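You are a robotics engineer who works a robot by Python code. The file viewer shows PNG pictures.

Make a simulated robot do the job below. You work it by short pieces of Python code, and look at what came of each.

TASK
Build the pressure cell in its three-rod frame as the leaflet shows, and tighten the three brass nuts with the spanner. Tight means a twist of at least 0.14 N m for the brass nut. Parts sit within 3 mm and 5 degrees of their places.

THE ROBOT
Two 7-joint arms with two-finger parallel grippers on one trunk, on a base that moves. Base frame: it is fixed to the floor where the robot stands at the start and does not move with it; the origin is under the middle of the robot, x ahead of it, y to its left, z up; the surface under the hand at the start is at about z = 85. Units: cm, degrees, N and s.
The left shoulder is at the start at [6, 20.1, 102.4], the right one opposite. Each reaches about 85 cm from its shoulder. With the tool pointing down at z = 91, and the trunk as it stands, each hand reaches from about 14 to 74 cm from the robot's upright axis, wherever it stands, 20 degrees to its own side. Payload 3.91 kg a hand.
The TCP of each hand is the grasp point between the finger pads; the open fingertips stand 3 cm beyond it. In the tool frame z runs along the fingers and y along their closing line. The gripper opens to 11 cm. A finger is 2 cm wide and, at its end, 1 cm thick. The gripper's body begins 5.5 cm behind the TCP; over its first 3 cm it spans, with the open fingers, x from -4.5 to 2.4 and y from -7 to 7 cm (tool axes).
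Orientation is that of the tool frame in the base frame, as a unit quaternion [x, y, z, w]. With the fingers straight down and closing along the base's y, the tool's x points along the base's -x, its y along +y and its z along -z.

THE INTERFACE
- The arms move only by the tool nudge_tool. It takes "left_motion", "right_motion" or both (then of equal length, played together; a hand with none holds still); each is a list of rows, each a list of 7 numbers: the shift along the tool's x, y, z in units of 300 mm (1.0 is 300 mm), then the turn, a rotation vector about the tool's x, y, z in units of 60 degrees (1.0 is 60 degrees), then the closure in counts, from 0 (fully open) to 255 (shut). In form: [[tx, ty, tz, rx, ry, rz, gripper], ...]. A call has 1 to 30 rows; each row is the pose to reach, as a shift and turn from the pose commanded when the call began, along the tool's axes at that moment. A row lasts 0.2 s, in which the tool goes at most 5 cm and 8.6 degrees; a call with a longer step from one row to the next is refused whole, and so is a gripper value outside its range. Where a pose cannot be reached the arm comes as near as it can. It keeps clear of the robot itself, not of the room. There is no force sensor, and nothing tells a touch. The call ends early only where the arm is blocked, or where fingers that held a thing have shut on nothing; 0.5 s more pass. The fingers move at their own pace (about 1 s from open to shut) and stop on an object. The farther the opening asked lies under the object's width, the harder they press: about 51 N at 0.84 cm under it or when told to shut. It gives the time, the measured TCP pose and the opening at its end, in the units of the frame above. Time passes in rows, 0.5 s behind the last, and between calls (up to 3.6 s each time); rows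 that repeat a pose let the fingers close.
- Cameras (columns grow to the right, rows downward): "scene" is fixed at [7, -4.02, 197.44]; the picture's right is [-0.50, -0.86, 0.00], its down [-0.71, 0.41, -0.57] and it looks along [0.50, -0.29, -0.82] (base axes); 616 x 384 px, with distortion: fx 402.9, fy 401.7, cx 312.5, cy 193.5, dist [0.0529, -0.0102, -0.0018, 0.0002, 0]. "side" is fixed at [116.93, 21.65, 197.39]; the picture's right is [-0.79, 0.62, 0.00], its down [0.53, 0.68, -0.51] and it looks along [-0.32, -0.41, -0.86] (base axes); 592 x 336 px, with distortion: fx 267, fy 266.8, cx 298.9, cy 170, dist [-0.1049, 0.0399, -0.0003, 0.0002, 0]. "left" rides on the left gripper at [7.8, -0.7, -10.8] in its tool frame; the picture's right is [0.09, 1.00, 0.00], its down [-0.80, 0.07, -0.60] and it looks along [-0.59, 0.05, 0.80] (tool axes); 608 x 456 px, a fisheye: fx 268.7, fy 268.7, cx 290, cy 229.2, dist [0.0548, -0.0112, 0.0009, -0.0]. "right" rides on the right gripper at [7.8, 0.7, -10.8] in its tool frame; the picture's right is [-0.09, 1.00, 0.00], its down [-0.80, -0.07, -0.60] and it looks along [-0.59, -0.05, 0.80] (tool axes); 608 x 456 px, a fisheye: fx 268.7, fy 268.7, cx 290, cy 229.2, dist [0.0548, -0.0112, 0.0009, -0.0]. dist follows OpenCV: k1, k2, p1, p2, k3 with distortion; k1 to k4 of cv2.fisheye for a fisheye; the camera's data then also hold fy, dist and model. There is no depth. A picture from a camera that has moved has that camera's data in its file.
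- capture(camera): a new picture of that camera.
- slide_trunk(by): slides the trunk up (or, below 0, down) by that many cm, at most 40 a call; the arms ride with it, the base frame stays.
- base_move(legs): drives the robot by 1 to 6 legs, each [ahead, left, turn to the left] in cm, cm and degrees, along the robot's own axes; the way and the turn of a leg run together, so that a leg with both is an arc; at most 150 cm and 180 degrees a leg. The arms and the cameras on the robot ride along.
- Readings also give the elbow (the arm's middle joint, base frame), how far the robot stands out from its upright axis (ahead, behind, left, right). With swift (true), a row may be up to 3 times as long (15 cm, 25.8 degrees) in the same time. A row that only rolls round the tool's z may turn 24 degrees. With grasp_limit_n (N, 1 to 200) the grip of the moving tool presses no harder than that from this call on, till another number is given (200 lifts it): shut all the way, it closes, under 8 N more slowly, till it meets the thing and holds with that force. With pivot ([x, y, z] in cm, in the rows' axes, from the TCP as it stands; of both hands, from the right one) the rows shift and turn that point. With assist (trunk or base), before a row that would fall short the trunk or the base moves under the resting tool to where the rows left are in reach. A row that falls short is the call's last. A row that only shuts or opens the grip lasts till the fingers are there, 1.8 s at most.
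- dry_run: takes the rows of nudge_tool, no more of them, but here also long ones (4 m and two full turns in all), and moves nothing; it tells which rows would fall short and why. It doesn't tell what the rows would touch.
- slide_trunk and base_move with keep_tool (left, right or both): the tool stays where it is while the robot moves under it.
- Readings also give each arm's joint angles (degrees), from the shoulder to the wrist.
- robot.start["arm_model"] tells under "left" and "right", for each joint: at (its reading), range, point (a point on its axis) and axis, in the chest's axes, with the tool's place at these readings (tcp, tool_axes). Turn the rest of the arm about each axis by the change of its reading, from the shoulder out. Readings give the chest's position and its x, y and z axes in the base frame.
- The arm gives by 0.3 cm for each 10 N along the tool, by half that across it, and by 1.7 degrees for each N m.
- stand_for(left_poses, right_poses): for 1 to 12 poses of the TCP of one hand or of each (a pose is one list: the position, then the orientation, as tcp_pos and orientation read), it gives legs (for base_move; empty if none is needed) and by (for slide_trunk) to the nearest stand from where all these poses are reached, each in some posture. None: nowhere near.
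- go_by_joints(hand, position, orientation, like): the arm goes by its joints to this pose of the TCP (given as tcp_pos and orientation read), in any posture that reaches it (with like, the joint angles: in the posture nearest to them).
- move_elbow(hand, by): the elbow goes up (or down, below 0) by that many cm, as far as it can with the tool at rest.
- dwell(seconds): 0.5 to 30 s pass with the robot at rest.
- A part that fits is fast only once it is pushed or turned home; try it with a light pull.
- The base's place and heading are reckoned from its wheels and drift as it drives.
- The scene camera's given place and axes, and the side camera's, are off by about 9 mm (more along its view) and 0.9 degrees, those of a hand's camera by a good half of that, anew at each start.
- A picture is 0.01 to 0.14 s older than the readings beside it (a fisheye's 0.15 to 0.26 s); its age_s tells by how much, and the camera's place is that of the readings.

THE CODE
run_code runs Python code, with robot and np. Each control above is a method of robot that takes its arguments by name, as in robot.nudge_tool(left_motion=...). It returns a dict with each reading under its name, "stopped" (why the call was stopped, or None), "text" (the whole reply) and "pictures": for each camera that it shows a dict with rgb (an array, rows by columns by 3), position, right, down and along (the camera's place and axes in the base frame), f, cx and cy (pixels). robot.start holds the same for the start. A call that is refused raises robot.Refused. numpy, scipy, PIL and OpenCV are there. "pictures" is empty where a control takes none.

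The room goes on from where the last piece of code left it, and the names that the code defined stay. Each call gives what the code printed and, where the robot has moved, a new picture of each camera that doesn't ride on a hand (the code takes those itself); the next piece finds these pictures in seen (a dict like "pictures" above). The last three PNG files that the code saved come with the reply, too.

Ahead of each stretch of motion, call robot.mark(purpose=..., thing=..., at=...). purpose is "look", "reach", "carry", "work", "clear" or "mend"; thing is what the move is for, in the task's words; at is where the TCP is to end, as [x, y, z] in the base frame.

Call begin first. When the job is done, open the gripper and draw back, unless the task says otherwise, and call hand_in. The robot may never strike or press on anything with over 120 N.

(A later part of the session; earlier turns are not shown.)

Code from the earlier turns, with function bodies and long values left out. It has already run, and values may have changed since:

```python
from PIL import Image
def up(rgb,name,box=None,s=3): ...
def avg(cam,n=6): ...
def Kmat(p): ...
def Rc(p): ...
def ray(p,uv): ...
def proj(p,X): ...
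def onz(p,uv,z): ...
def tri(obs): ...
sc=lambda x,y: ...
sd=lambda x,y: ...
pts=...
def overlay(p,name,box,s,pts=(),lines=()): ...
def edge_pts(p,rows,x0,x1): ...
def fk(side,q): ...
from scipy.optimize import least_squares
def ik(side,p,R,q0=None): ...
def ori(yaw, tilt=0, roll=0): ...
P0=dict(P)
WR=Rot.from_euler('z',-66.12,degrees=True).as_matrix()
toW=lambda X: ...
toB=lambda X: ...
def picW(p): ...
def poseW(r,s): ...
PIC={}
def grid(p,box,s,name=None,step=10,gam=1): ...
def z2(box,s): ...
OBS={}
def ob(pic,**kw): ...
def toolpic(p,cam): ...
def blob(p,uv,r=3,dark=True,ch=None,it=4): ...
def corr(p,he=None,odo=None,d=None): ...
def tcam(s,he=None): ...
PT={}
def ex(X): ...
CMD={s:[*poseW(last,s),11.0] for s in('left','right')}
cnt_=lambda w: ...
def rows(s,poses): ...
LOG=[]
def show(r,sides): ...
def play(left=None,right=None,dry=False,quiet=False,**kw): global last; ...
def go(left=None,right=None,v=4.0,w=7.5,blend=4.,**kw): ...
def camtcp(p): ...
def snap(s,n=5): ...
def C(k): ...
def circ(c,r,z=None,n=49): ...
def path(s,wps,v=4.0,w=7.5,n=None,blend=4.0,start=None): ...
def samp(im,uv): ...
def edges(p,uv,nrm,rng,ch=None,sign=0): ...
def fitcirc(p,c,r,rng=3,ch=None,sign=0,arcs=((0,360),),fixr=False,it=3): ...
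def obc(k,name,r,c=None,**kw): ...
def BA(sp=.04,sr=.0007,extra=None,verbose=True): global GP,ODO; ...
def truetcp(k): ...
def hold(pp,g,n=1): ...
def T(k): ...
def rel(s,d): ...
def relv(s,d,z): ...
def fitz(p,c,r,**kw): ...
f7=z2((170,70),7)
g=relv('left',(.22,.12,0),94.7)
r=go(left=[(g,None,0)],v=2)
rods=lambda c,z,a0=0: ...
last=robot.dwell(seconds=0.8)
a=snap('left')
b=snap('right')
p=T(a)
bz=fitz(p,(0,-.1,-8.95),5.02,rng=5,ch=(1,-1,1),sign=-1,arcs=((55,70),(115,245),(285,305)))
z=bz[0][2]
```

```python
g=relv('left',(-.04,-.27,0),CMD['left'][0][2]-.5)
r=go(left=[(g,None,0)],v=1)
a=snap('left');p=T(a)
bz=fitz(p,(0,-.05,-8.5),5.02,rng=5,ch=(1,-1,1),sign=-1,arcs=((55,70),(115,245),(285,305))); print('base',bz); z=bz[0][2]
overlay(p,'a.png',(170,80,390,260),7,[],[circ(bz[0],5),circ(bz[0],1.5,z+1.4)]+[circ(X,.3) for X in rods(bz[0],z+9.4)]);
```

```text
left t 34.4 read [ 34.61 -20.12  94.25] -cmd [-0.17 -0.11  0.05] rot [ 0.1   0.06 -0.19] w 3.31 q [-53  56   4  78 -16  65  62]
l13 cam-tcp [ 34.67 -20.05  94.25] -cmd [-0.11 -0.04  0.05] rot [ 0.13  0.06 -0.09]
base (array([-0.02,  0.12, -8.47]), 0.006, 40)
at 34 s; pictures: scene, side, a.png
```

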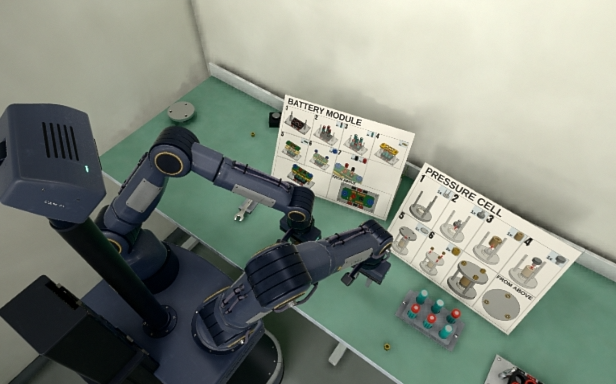

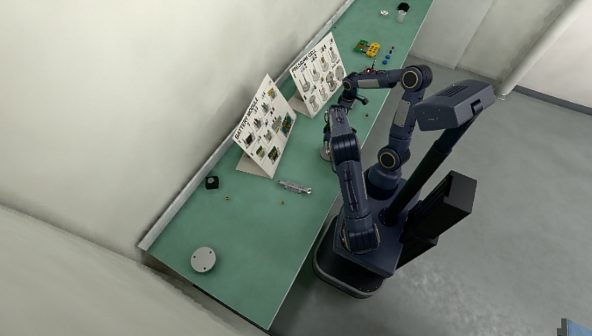

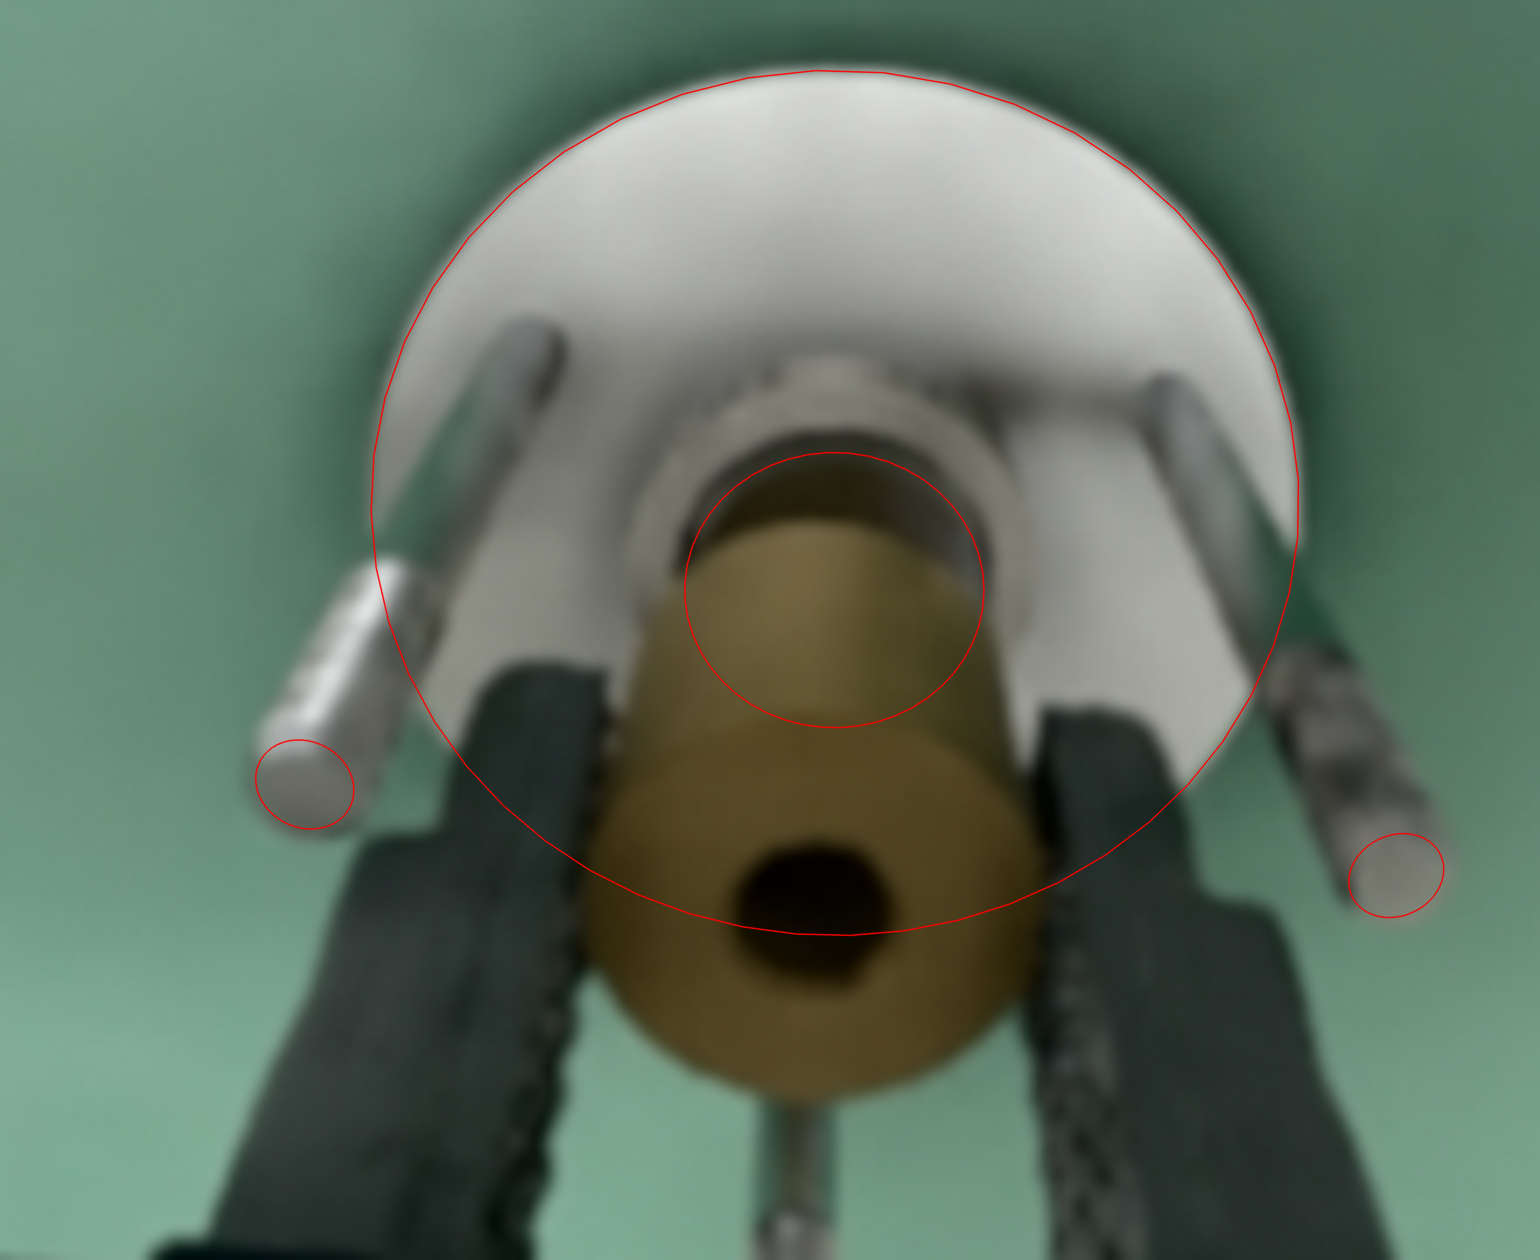

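```python
for s in('left','right'):
    prev=None
    for r_,c_ in LOG:
        p_,R_=poseW(r_,s); a_,B_,_=fk(s,r_[s+'_joint angles']); A=np.array(r_['chest axes'])
        print(s[0],r_['time_s'],c_[s][0],'read',p_-c_[s][0],'fk-chest',a_+[0,0,102.4]-c_[s][0],'chest',toW(r_['chest position']),(A[2]@WR)[:2]*100,r_[s+'_joint angles'])
```

```text
l 9.3 [35.5 20.1 98. ] read [-0.05  0.04  0.15] fk-chest [-0.05  0.23  0.17] chest [ -0.13  -0.28 102.38] [0.16 0.02] [-19.5, 8.1, -9.9, 117.7, -21.4, 59.5, 19.0]
l 12.5 [35.5 20.1 98. ] read [-0.05  0.04  0.15] fk-chest [-0.04  0.25  0.17] chest [ -0.13  -0.28 102.38] [0.17 0.01] [-19.5, 8.1, -9.9, 117.7, -21.5, 59.5, 19.0]
l 14.7 [35.5 20.1 98. ] read [-0.04  0.04  0.14] fk-chest [-0.1   0.25  0.12] chest [ -0.1   -0.28 102.41] [0.19 0.01] [-19.5, 8.1, -9.9, 117.8, -21.5, 59.5, 19.0]
l 15.9 [35.5 20.1 98. ] read [-0.06  0.05  0.15] fk-chest [-0.1   0.3   0.11] chest [ -0.12  -0.27 102.41] [0.16 0.03] [-19.5, 8.1, -10.0, 117.8, -21.5, 59.5, 19.0]
l 17.1 [35.5 20.1 98. ] read [-0.06  0.06  0.14] fk-chest [-0.1   0.3   0.11] chest [ -0.13  -0.27 102.41] [0.16 0.03] [-19.5, 8.1, -10.0, 117.8, -21.5, 59.5, 19.0]
l 20.2 [35.5 20.1 98. ] read [-0.06  0.03  0.15] fk-chest [-0.06  0.26  0.11] chest [ -0.17  -0.31 102.41] [ 0.13 -0.  ] [-19.5, 8.2, -10.0, 117.7, -21.4, 59.5, 18.9]
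l 21.9 [35.5 20.1 98. ] read [-0.08  0.01  0.15] fk-chest [-0.03  0.23  0.06] chest [ -0.26  -0.25 102.4 ] [ 0.07 -0.01] [-19.5, 8.3, -10.0, 117.7, -21.4, 59.4, 18.9]
l 25.4 [35.2  18.93 89.3 ] read [-0.21 -0.09  0.05] fk-chest [-0.07  0.18  0.22] chest [ -0.14  -0.22 102.45] [ 0.13 -0.05] [-17.3, 19.4, -11.8, 124.9, -25.0, 40.8, 23.3]
l 27.1 [35.2  19.06 89.3 ] read [ 0.03 -0.    0.04] fk-chest [-0.04  0.26  0.18] chest [ -0.13  -0.23 102.45] [ 0.15 -0.04] [-17.0, 19.4, -11.9, 124.8, -25.0, 40.9, 22.9]
l 31.2 [ 34.6  -19.85  99.8 ] read [-0.19 -0.07  0.05] fk-chest [-0.11  0.32  0.16] chest [ -0.1   -0.28 102.48] [ 0.15 -0.14] [-54.0, 51.5, 4.6, 73.4, -14.9, 72.9, 61.5]
l 32.7 [ 34.83 -19.74  94.7 ] read [-0.2   0.28  0.12] fk-chest [-0.18  0.51  0.39] chest [ -0.09  -0.29 102.48] [ 0.14 -0.15] [-53.0, 54.3, 3.8, 78.0, -15.7, 65.5, 61.8]
l 34.4 [ 34.77 -20.01  94.2 ] read [-0.17 -0.11  0.05] fk-chest [-0.16  0.33  0.14] chest [ -0.09  -0.29 102.48] [ 0.14 -0.15] [-53.2, 55.5, 3.7, 77.5, -15.7, 64.9, 62.1]
r 9.3 [ 45.85 -11.7   97.  ] read [-0.39 -0.19  0.22] fk-chest [-0.34  0.1   0.35] chest [ -0.13  -0.28 102.38] [0.16 0.02] [-6.3, 29.8, 16.4, 96.4, -29.4, 65.7, 21.2]
r 12.5 [ 45.55 -12.09  89.4 ] read [0.01 0.   0.02] fk-chest [-0.07  0.17  0.05] chest [ -0.13  -0.28 102.38] [0.17 0.01] [-5.2, 36.7, 12.5, 101.7, -34.2, 53.3, 24.2]
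r 14.7 [ 51.4  -15.42  92.3 ] read [ 0.13  0.07 -0.11] fk-chest [0.16 0.31 0.01] chest [ -0.1   -0.28 102.41] [0.19 0.01] [-3.0, 39.3, 10.7, 87.1, -30.1, 62.1, 30.5]
r 15.9 [ 51.42 -15.35  89.22] read [ 0.04  0.1  -0.11] fk-chest [0.   0.31 0.11] chest [ -0.12  -0.27 102.41] [0.16 0.03] [-2.7, 41.7, 9.5, 89.1, -31.6, 57.5, 31.6]
r 17.1 [ 51.42 -15.35  89.22] read [ 0.08  0.11 -0.1 ] fk-chest [0.1  0.3  0.12] chest [ -0.13  -0.27 102.41] [0.16 0.03] [-2.5, 41.8, 9.6, 88.8, -31.3, 57.6, 31.3]
r 20.2 [ 34.7 -19.9  94. ] read [ 0.06 -0.03 -0.18] fk-chest [0.09 0.19 0.01] chest [ -0.17  -0.31 102.41] [ 0.13 -0.  ] [-0.3, 12.1, 9.4, 122.6, -27.8, 52.3, 30.6]
r 21.9 [ 34.56 -19.86  90.58] read [0.07 0.02 0.19] fk-chest [0.16 0.24 0.24] chest [ -0.26  -0.25 102.4 ] [ 0.07 -0.01] [-0.1, 16.4, 7.7, 124.9, -31.5, 46.1, 33.6]
r 25.4 [ 36. -40.  96.] read [ 0.04  0.13 -0.36] fk-chest [ 0.03  0.43 -0.23] chest [ -0.14  -0.22 102.45] [ 0.13 -0.05] [19.3, 8.7, -5.7, 107.5, -20.4, 56.9, -14.9]
r 27.1 [ 36. -40.  96.] read [ 0.05  0.12 -0.38] fk-chest [ 0.08  0.39 -0.18] chest [ -0.13  -0.23 102.45] [ 0.15 -0.04] [19.3, 8.7, -5.7, 107.4, -20.4, 56.9, -14.9]
r 31.2 [ 36. -40.  96.] read [ 0.02  0.06 -0.35] fk-chest [ 0.02  0.38 -0.17] chest [ -0.1   -0.28 102.48] [ 0.15 -0.14] [19.3, 8.6, -5.7, 107.5, -20.5, 56.9, -14.8]
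r 32.7 [ 36. -40.  96.] read [ 0.02  0.06 -0.35] fk-chest [ 0.02  0.38 -0.17] chest [ -0.09  -0.29 102.48] [ 0.14 -0.15] [19.3, 8.6, -5.7, 107.5, -20.5, 56.9, -14.8]
r 34.4 [ 36. -40.  96.] read [ 0.02  0.06 -0.35] fk-chest [ 0.06  0.43 -0.15] chest [ -0.09  -0.29 102.48] [ 0.14 -0.15] [19.2, 8.6, -5.7, 107.5, -20.5, 56.9, -14.8]
at 34 s; pictures: none, as the robot has not moved
```

```python
z0=CMD['left'][0][2]; g=relv('left',(0,.13,0),z0)
Rl=CMD['left'][1]
r=play(left=[(g-[0,0,d],Rl,0.) for d in(.05,.3,.55,.8,1.0,1.05)])
a=snap('left');p=T(a)
bz=fitz(p,(0,-.05,-7.5),5.02,rng=5,ch=(1,-1,1),sign=-1,arcs=((55,70),(115,245),(285,305))); print('base',bz); z=bz[0][2]
print('bore',fitcirc(p,(0,0.0,-1.03),.62,rng=6,sign=1),'bottom',fitcirc(p,(0,0.0,-4.63),1.7,rng=5,ch=(1,0,-1),sign=-1,arcs=((110,250),),fixr=True))
overlay(p,'a.png',(170,80,390,260),5,[],[circ(bz[0],5),circ(bz[0],1.5,z+1.4)]+[circ(X,.3) for X in rods(bz[0],z+9.4)]);
```

```text
left t 35.8 read [ 34.65 -19.9   93.36] -cmd [-0.13 -0.02  0.21] rot [ 0.1   0.06 -0.19] w 3.31 q [-53  56   4  78 -16  64  62]
l14 cam-tcp [ 34.62 -19.85  93.42] -cmd [-0.16  0.02  0.27] rot [0.   0.11 0.04]
base (array([-0.01, -0.03, -7.58]), 0.004, 38)
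bore (array([-0.03, -0.02, -1.03]), np.float64(0.5922684417983095), 0.009369672681248997, 83) bottom (array([-0.02, -0.03, -4.63]), 1.7, 0.03228529593759555, 34)
at 36 s; pictures: scene, side, a.png
```

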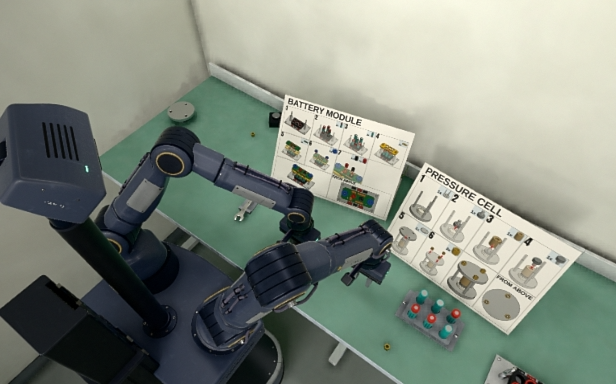

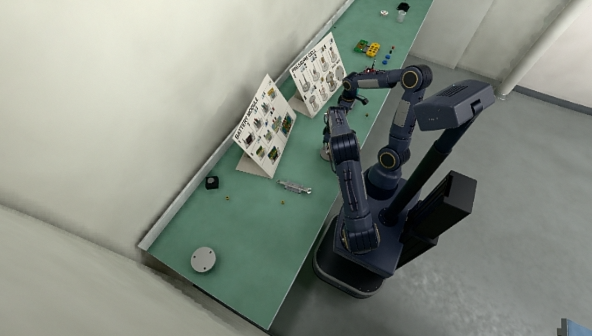

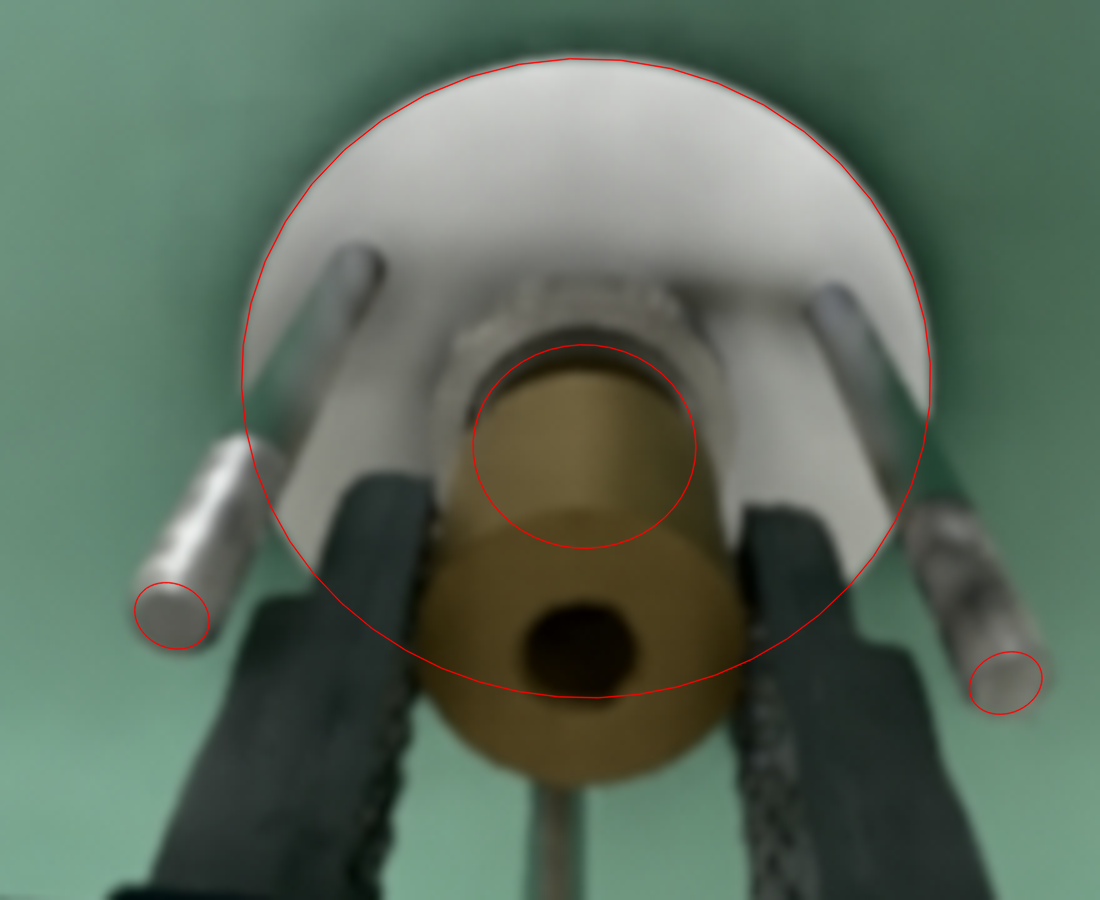

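```python
r=go(left=[(CMD['left'][0]-[0,0,1.72],None,0)],v=.6)
a=snap('left');b=snap('right');p=T(a)
bz=fitz(p,(0,-.05,-6.),5.02,rng=5,ch=(1,-1,1),sign=-1,arcs=((55,70),(115,245),(285,305))); print('base',bz); z=bz[0][2]
print('bore',fitcirc(p,(0,0.0,-1.03),.62,rng=6,sign=1))
overlay(p,'a.png',(170,80,390,260),5,[],[circ(bz[0],5)]+[circ(X,.3) for X in rods(bz[0],z+9.4)]);
overlay(C(b),'b.png',(430,80,608,260),6,[],[]);
```

```text
left t 37.1 read [ 34.74 -19.93  92.06] -cmd [-0.04 -0.05  0.63] rot [ 0.06 -0.1   0.06] w 3.34 q [-53  57   3  79 -16  62  62]
l15 cam-tcp [ 34.69 -19.92  92.11] -cmd [-0.09 -0.04  0.68] rot [-0.02 -0.02 -0.11]
r16 cam-tcp [ 35.98 -40.06  95.81] -cmd [-0.02 -0.06 -0.19] rot [ 0.34 -0.04  0.12]
base (array([-0.04, -0.01, -6.43]), 0.006, 39)
bore (array([ 0.04, -0.02, -1.03]), np.float64(0.5950020887201178), 0.007088901496964284, 84)
at 37 s; pictures: scene, side, a.png, b.png
```

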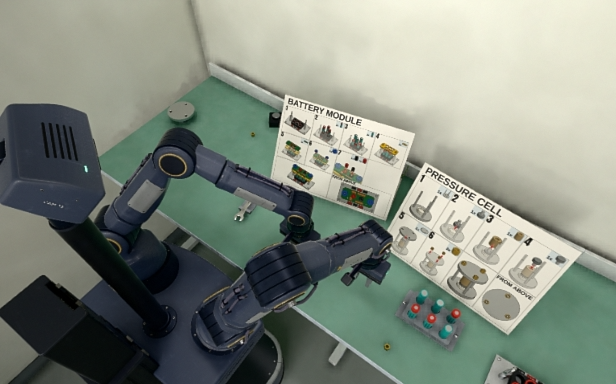

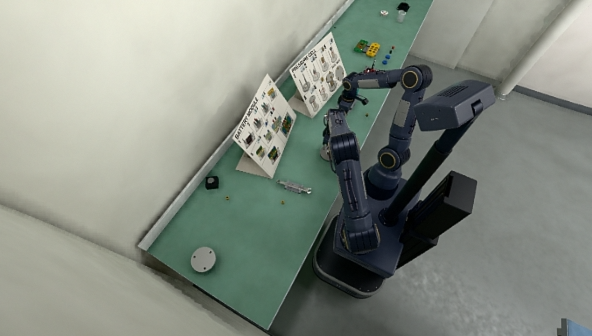

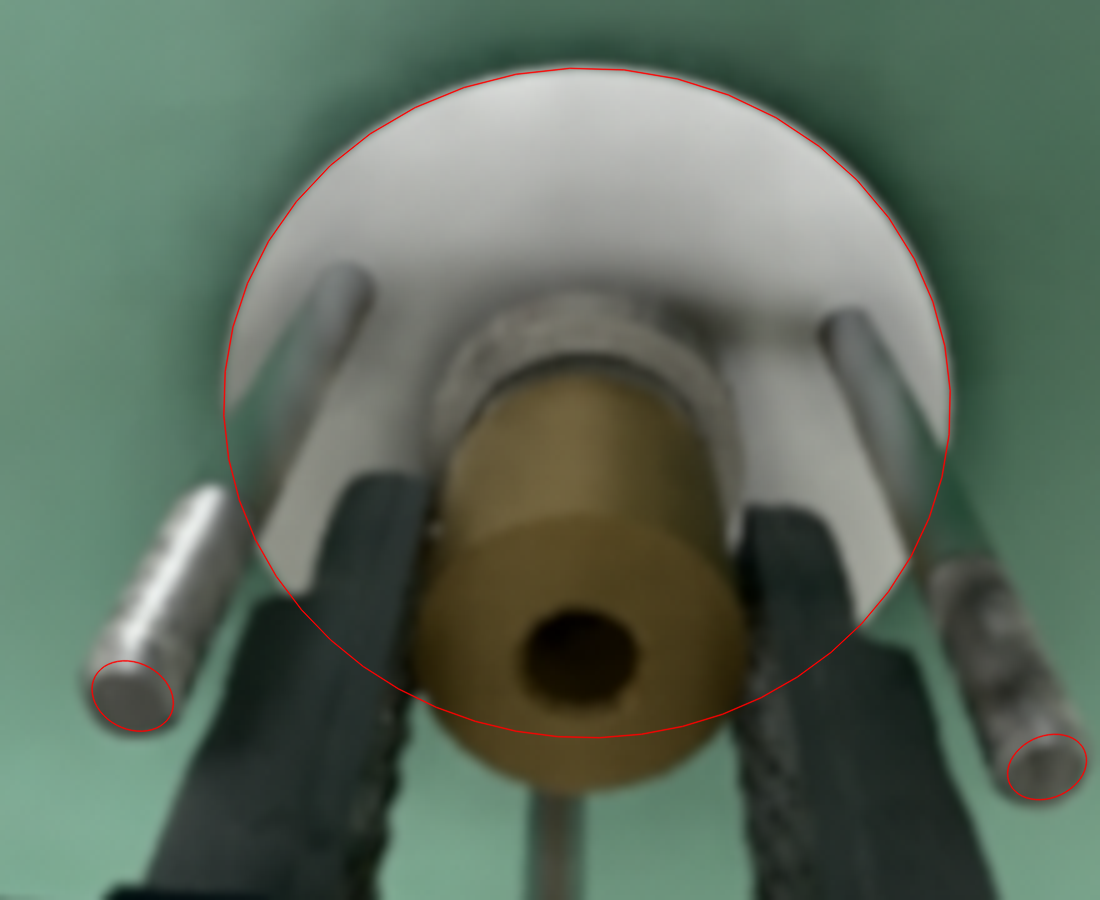

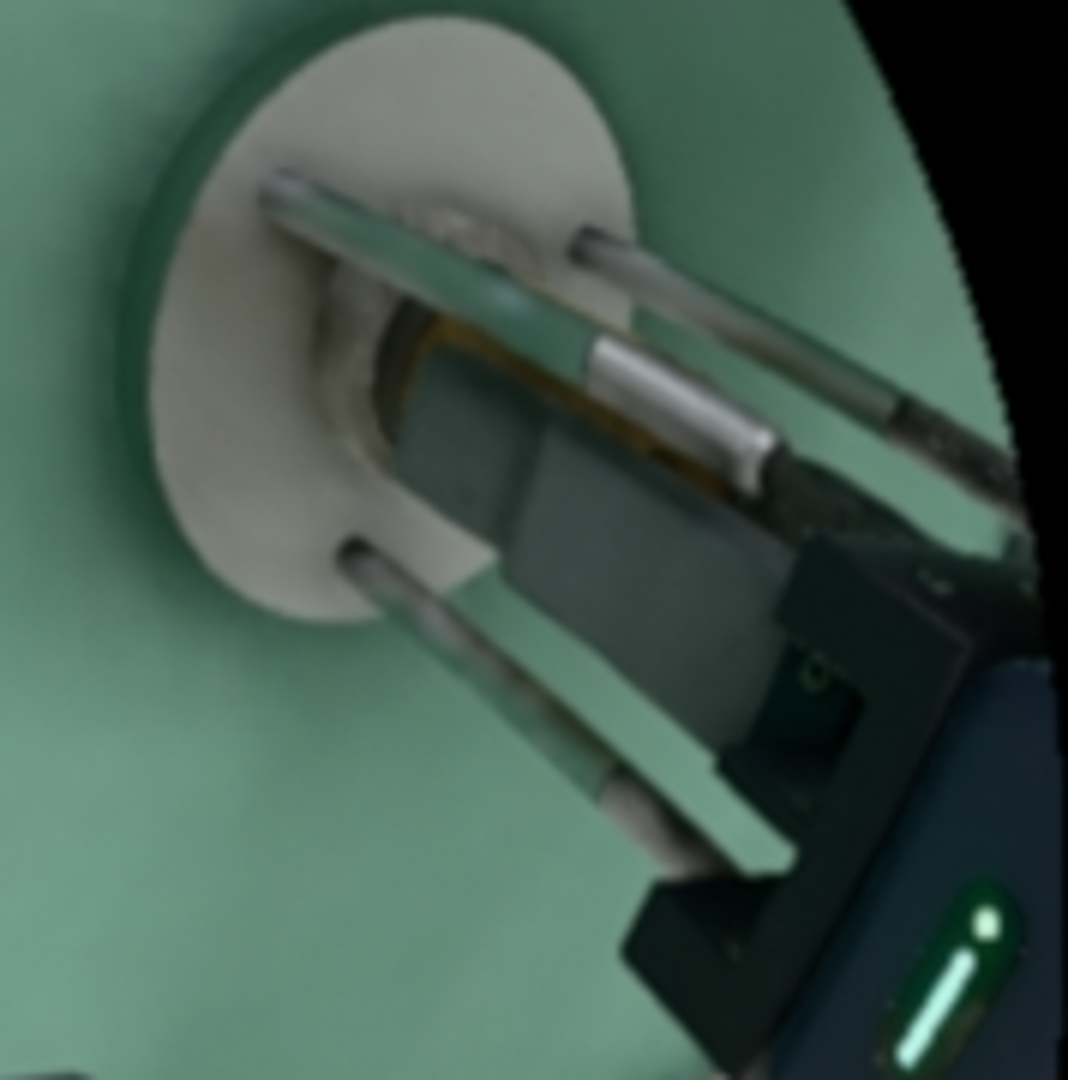

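```python
def shifted(p,d):
    q=dict(p); q['position']=p['position']+d; return q
FC=np.array([34.65,-19.88,85.85])
p=C('r12'); bz=fitz(p,FC,5.01,rng=4,ch=(1,-1,1),sign=-1,arcs=((10,75),(125,355))); print(bz)
q=shifted(p,FC-bz[0]); ims=[]
for k in('r12','r16'):
    q['rgb']=(255*(PIC[k]['rgb']/255.)**.6).astype(np.uint8)
    L=[circ(FC,5),circ(FC,2.1),circ(FC,2.1,86.85),circ(FC,1.5,87.3),circ(FC,.55,89.3)]+[circ(X,.3) for X in rods(FC,95.25,-2.5)] if k=='r12' else [circ(FC,1.7,87.3)[28:44],circ(FC,1.7,87.75)[28:44],circ(FC,.6,91.3)]
    ims.append(np.vstack([overlay(q,None,(470,110,550,170),11,[],L),overlay(q,None,(470,110,550,170),11,[],[])]))
Image.fromarray(np.hstack(ims)).save('a.png')
```

```text
(array([ 34.61, -20.05,  86.12]), 0.007, 73)
at 37 s; pictures: a.png
```

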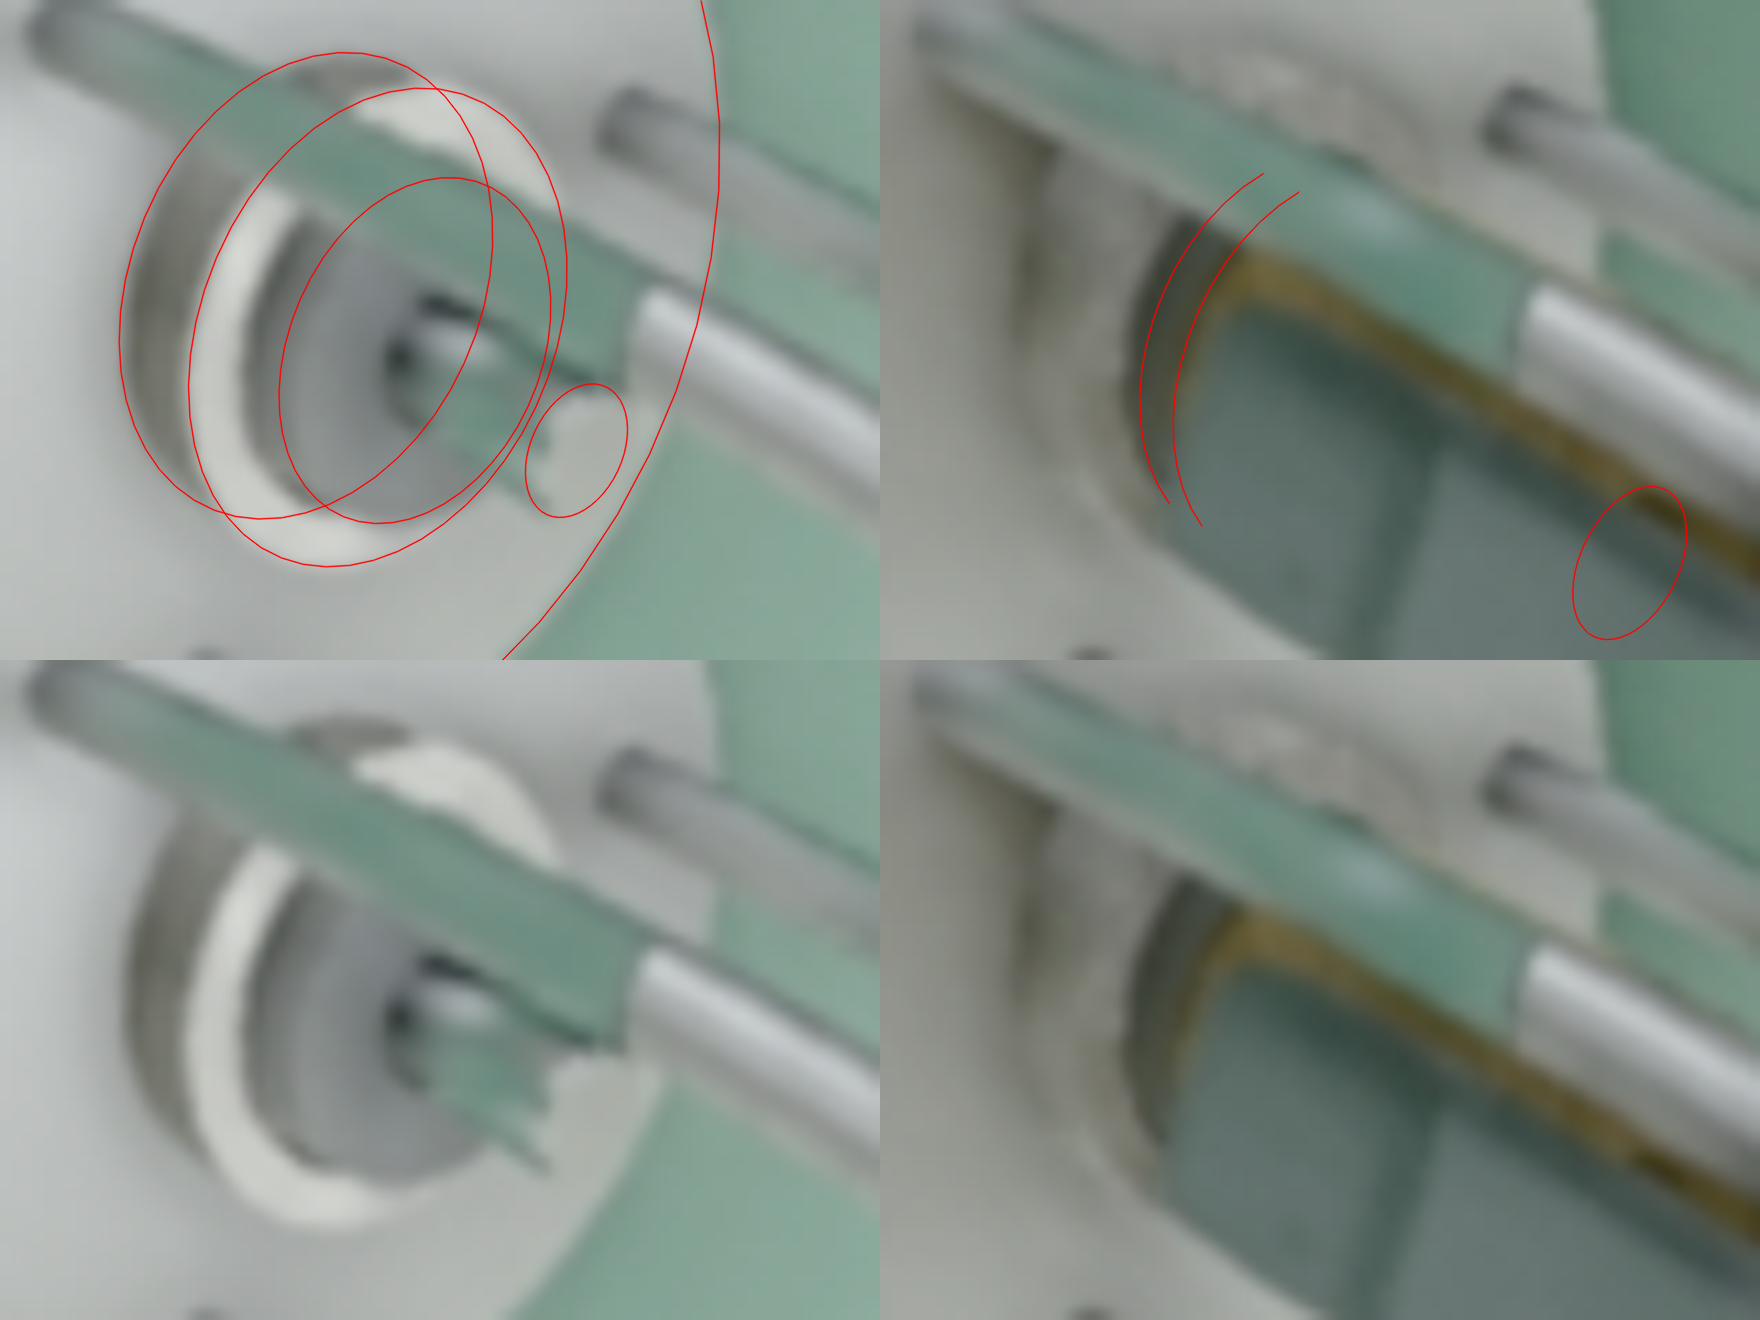

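```python
PT['nutC']=onz(C('r1'),OBS[('r1','nutC')],86.0); print(PT['nutC'])
known={'sleeve':PT['sleeve'],'nutB':PT['nutB'],'ring':PT['ring'],'low':PT['low'],'cup':PT['cup'],'bl_bl':PT['blbl'],'nutC':PT['nutC'],'rod2':PT['rodF']}
free=['plate','h1','h2','h3','up','nutA','jaw','bl_tl','bl_tr','pl_tl','pl_tr','pl_br','corner']
FX=[picW(P0['scene']),picW(P0['side'])]
def cf(i,x):
    q=dict(FX[i]); q['side']='left'; q['odo']=True; return corr(q,x[6*i:6*i+6])
def f(x):
    res=[x[:12]/np.tile([1,1,1.5,.015,.015,.015],2)]; X=x[12:].reshape(-1,3)
    for i in range(2):
        q=cf(i,x); res+=[((proj(q,np.array(list(known.values())))-[pts[k][i] for k in known])/.4).ravel(),((proj(q,X)-[pts[k][i] for k in free])/.4).ravel()]
    res.append([(X[5,2]-86)/.1,(X[-1,2]-84.8)/.4]); return np.concatenate(res)
s_=least_squares(f,np.r_[np.zeros(12),np.ravel([toW(tri([(P0['scene'],pts[k][0]),(P0['side'],pts[k][1])])[0]) for k in free])],loss='soft_l1',x_scale='jac')
FXC={'scene':cf(0,s_.x),'side':cf(1,s_.x)}; FP=dict(zip(free,s_.x[12:].reshape(-1,3))); print(s_.x[:12],np.sqrt(np.mean(s_.fun**2)))
for k in FP: print(k,FP[k])
for t in(18,20,25):
    R=ori(0,t); g=FP['up']-[0,0,.5]
    for dz in(0,6): print(t,dz,*ik('left',g+[0,0,dz]-2.6*R[:,2]-[-.1,-.28,102.4],R))
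A=grid(FXC['side'],(195,168,230,198),20,gam=.45);B=grid(FXC['scene'],(260,104,295,134),20,gam=.45)
A2=grid(PIC['l4'],(455,260,525,320),10,gam=.6);B2=grid(PIC['r4'],(538,250,608,310),10,gam=.6)
Image.fromarray(np.vstack([np.hstack([A,B]),np.hstack([A2,B2])])).save('a.png')
```

```text
[ 26.93 -54.02  86.  ]
[ 0.96  0.46  1.19  0.02  0.   -0.01 -0.54  0.93  0.63  0.01  0.   -0.01] 0.4110158912093857
plate [57.23 53.13 88.74]
h1 [54.47 55.69 89.05]
h2 [60.77 53.97 89.  ]
h3 [56.24 49.4  89.05]
up [76.57 22.4  88.94]
nutA [65.86 25.25 86.  ]
jaw [34.24  4.4  86.07]
bl_tl [ 67.77   9.65 111.11]
bl_tr [ 76.22 -31.43 111.1 ]
pl_tl [ 68.   -38.73 111.  ]
pl_tr [ 63.67 -80.35 111.32]
pl_br [ 48.76 -78.65  85.57]
corner [22.16 62.68 84.72]
18 0 [ -0.51  74.05  -0.99  17.84 -19.43  70.37   0.88] 0.006071607225009341
18 6 [ -2.23  76.75  -1.48   2.   -18.44  83.04  -1.85] 0.17721414814432634
20 0 [ -0.46  70.62  -0.84  25.26 -20.19  64.61   2.33] 0.0037074574777084626
20 6 [ -2.3   70.48  -1.12  15.18 -19.23  74.84   0.4 ] 0.007451642755576085
25 0 [ -0.25  65.05  -0.68  37.84 -22.23  53.02   5.3 ] 0.001851331575823936
25 6 [ -2.21  62.62  -0.85  32.19 -20.96  61.22   3.75] 0.002481649385387774
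at 37 s; pictures: a.png
```

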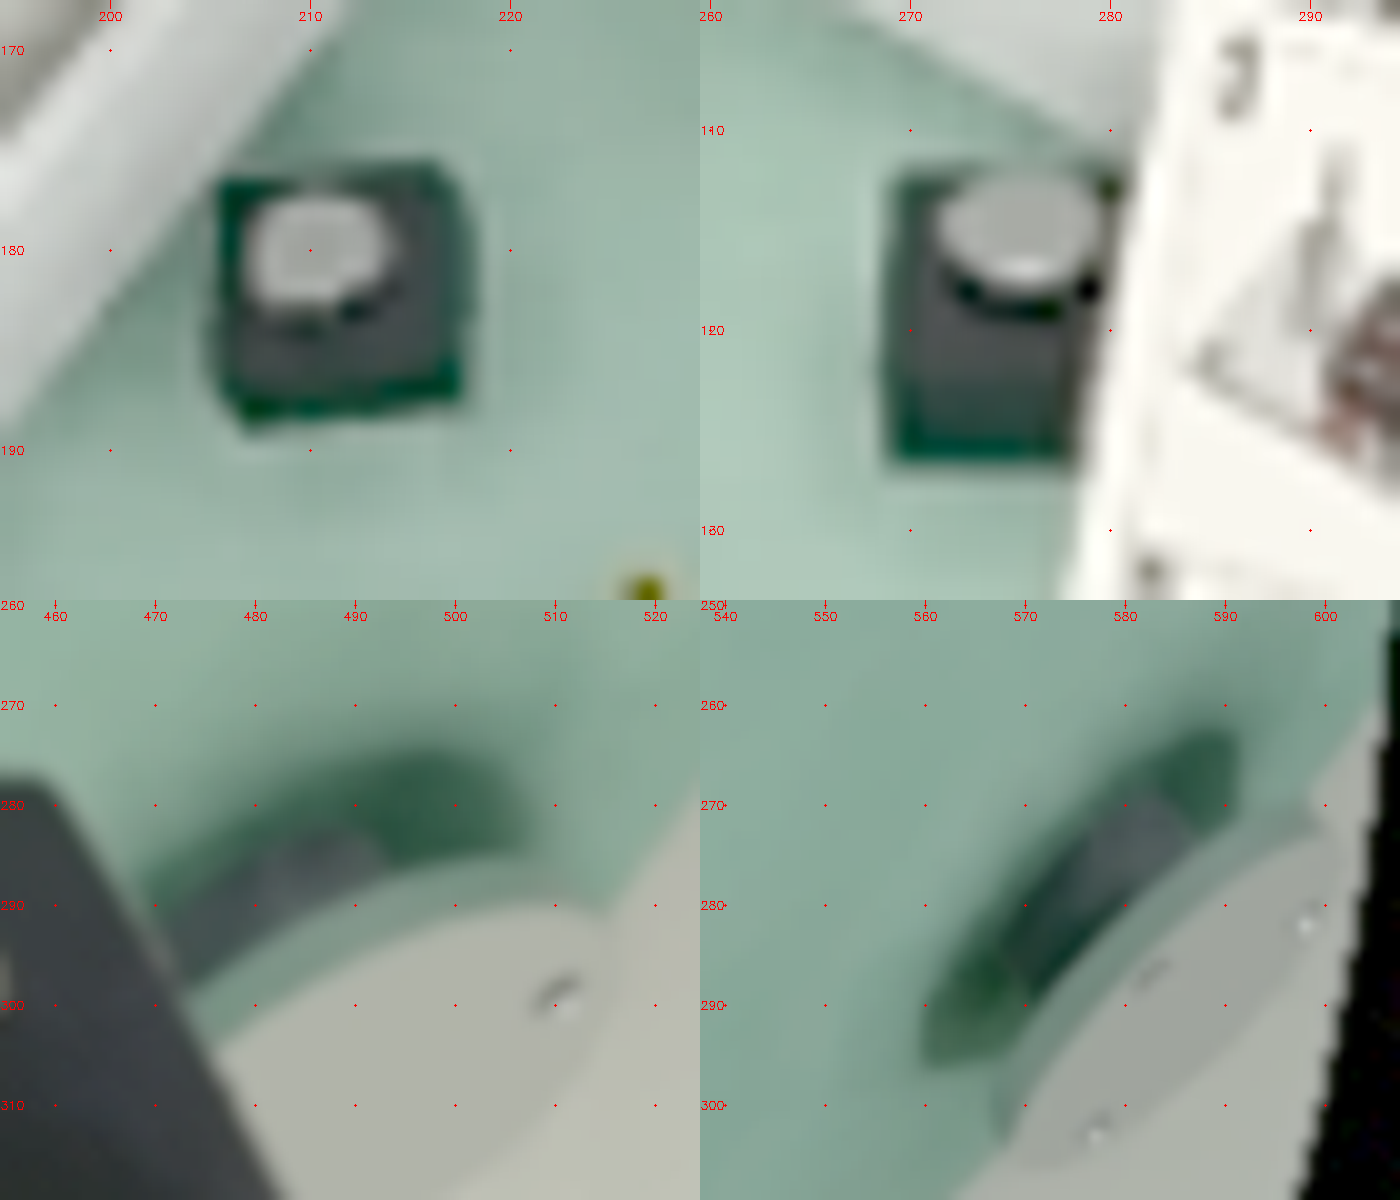

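```python
print('rail',onz(FXC['side'],(200,181.5),84.8),onz(FXC['side'],(211,169),84.8))
Rup=ori(0,22); hv=np.array([76.57,22.4,88.4])-2.6*Rup[:,2]+[-1.2,0,4.]
c0=CMD['left'][0]+[0,0,.5]
pl=[(c0,CMD['left'][1],0.),(c0,CMD['left'][1],4.3)]
pl+=path('left',[((c0[0],c0[1],101.5),None,4.3),((47,17,103),ori(0,5),4.5),((60,22.4,100),ori(0,15),4.5),(hv,Rup,4.5)],start=pl[-1],blend=2.5,v=4.4)
print(len(pl)); play(left=pl[-30:],dry=True)
robot.mark(purpose='clear',thing='sleeve',at=toB((c0[0],c0[1],101)))
play(left=pl[:2])
robot.mark(purpose='reach',thing='upper piston',at=toB(hv))
r=play(left=pl[2:])
a=snap('left');b=snap('right')
overlay(C(a),'a.png',(0,0,608,330),2.5,[(X,k) for k,X in FP.items()]);
q=C(a);q['rgb']=(255*(q['rgb']/255.)**.55).astype(np.uint8); overlay(q,'b.png',(200,100,360,260),7,[],[circ(FP['up'],1.5)]);
overlay(C(b),'c.png',(430,80,608,260),6,[],[]);
```

```text
rail [82.86 24.2  84.8 ] [82.45 15.96 84.8 ]
23
every row is in reach
  left t 38.0 read [ 34.67 -20.    91.95] -cmd [-0.11 -0.12  0.02] rot [0.1  0.06 0.06] w 4.32 q [-53  57   3  79 -16  61  62]
  left t 42.8 read [73.97 22.52 94.94] -cmd [-0.43  0.12  0.13] rot [ 0.15  0.23 -0.  ] w 4.61 q [ -3  62  -6  36 -16  61   3]
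l16 cam-tcp [74.22 22.47 95.03] -cmd [-0.18  0.07  0.21] rot [ 0.06  0.17 -0.15]
r17 cam-tcp [ 35.99 -40.03  95.85] -cmd [-0.01 -0.03 -0.15] rot [ 0.32 -0.04  0.11]
at 43 s; pictures: scene, side, a.png, b.png, c.png
```

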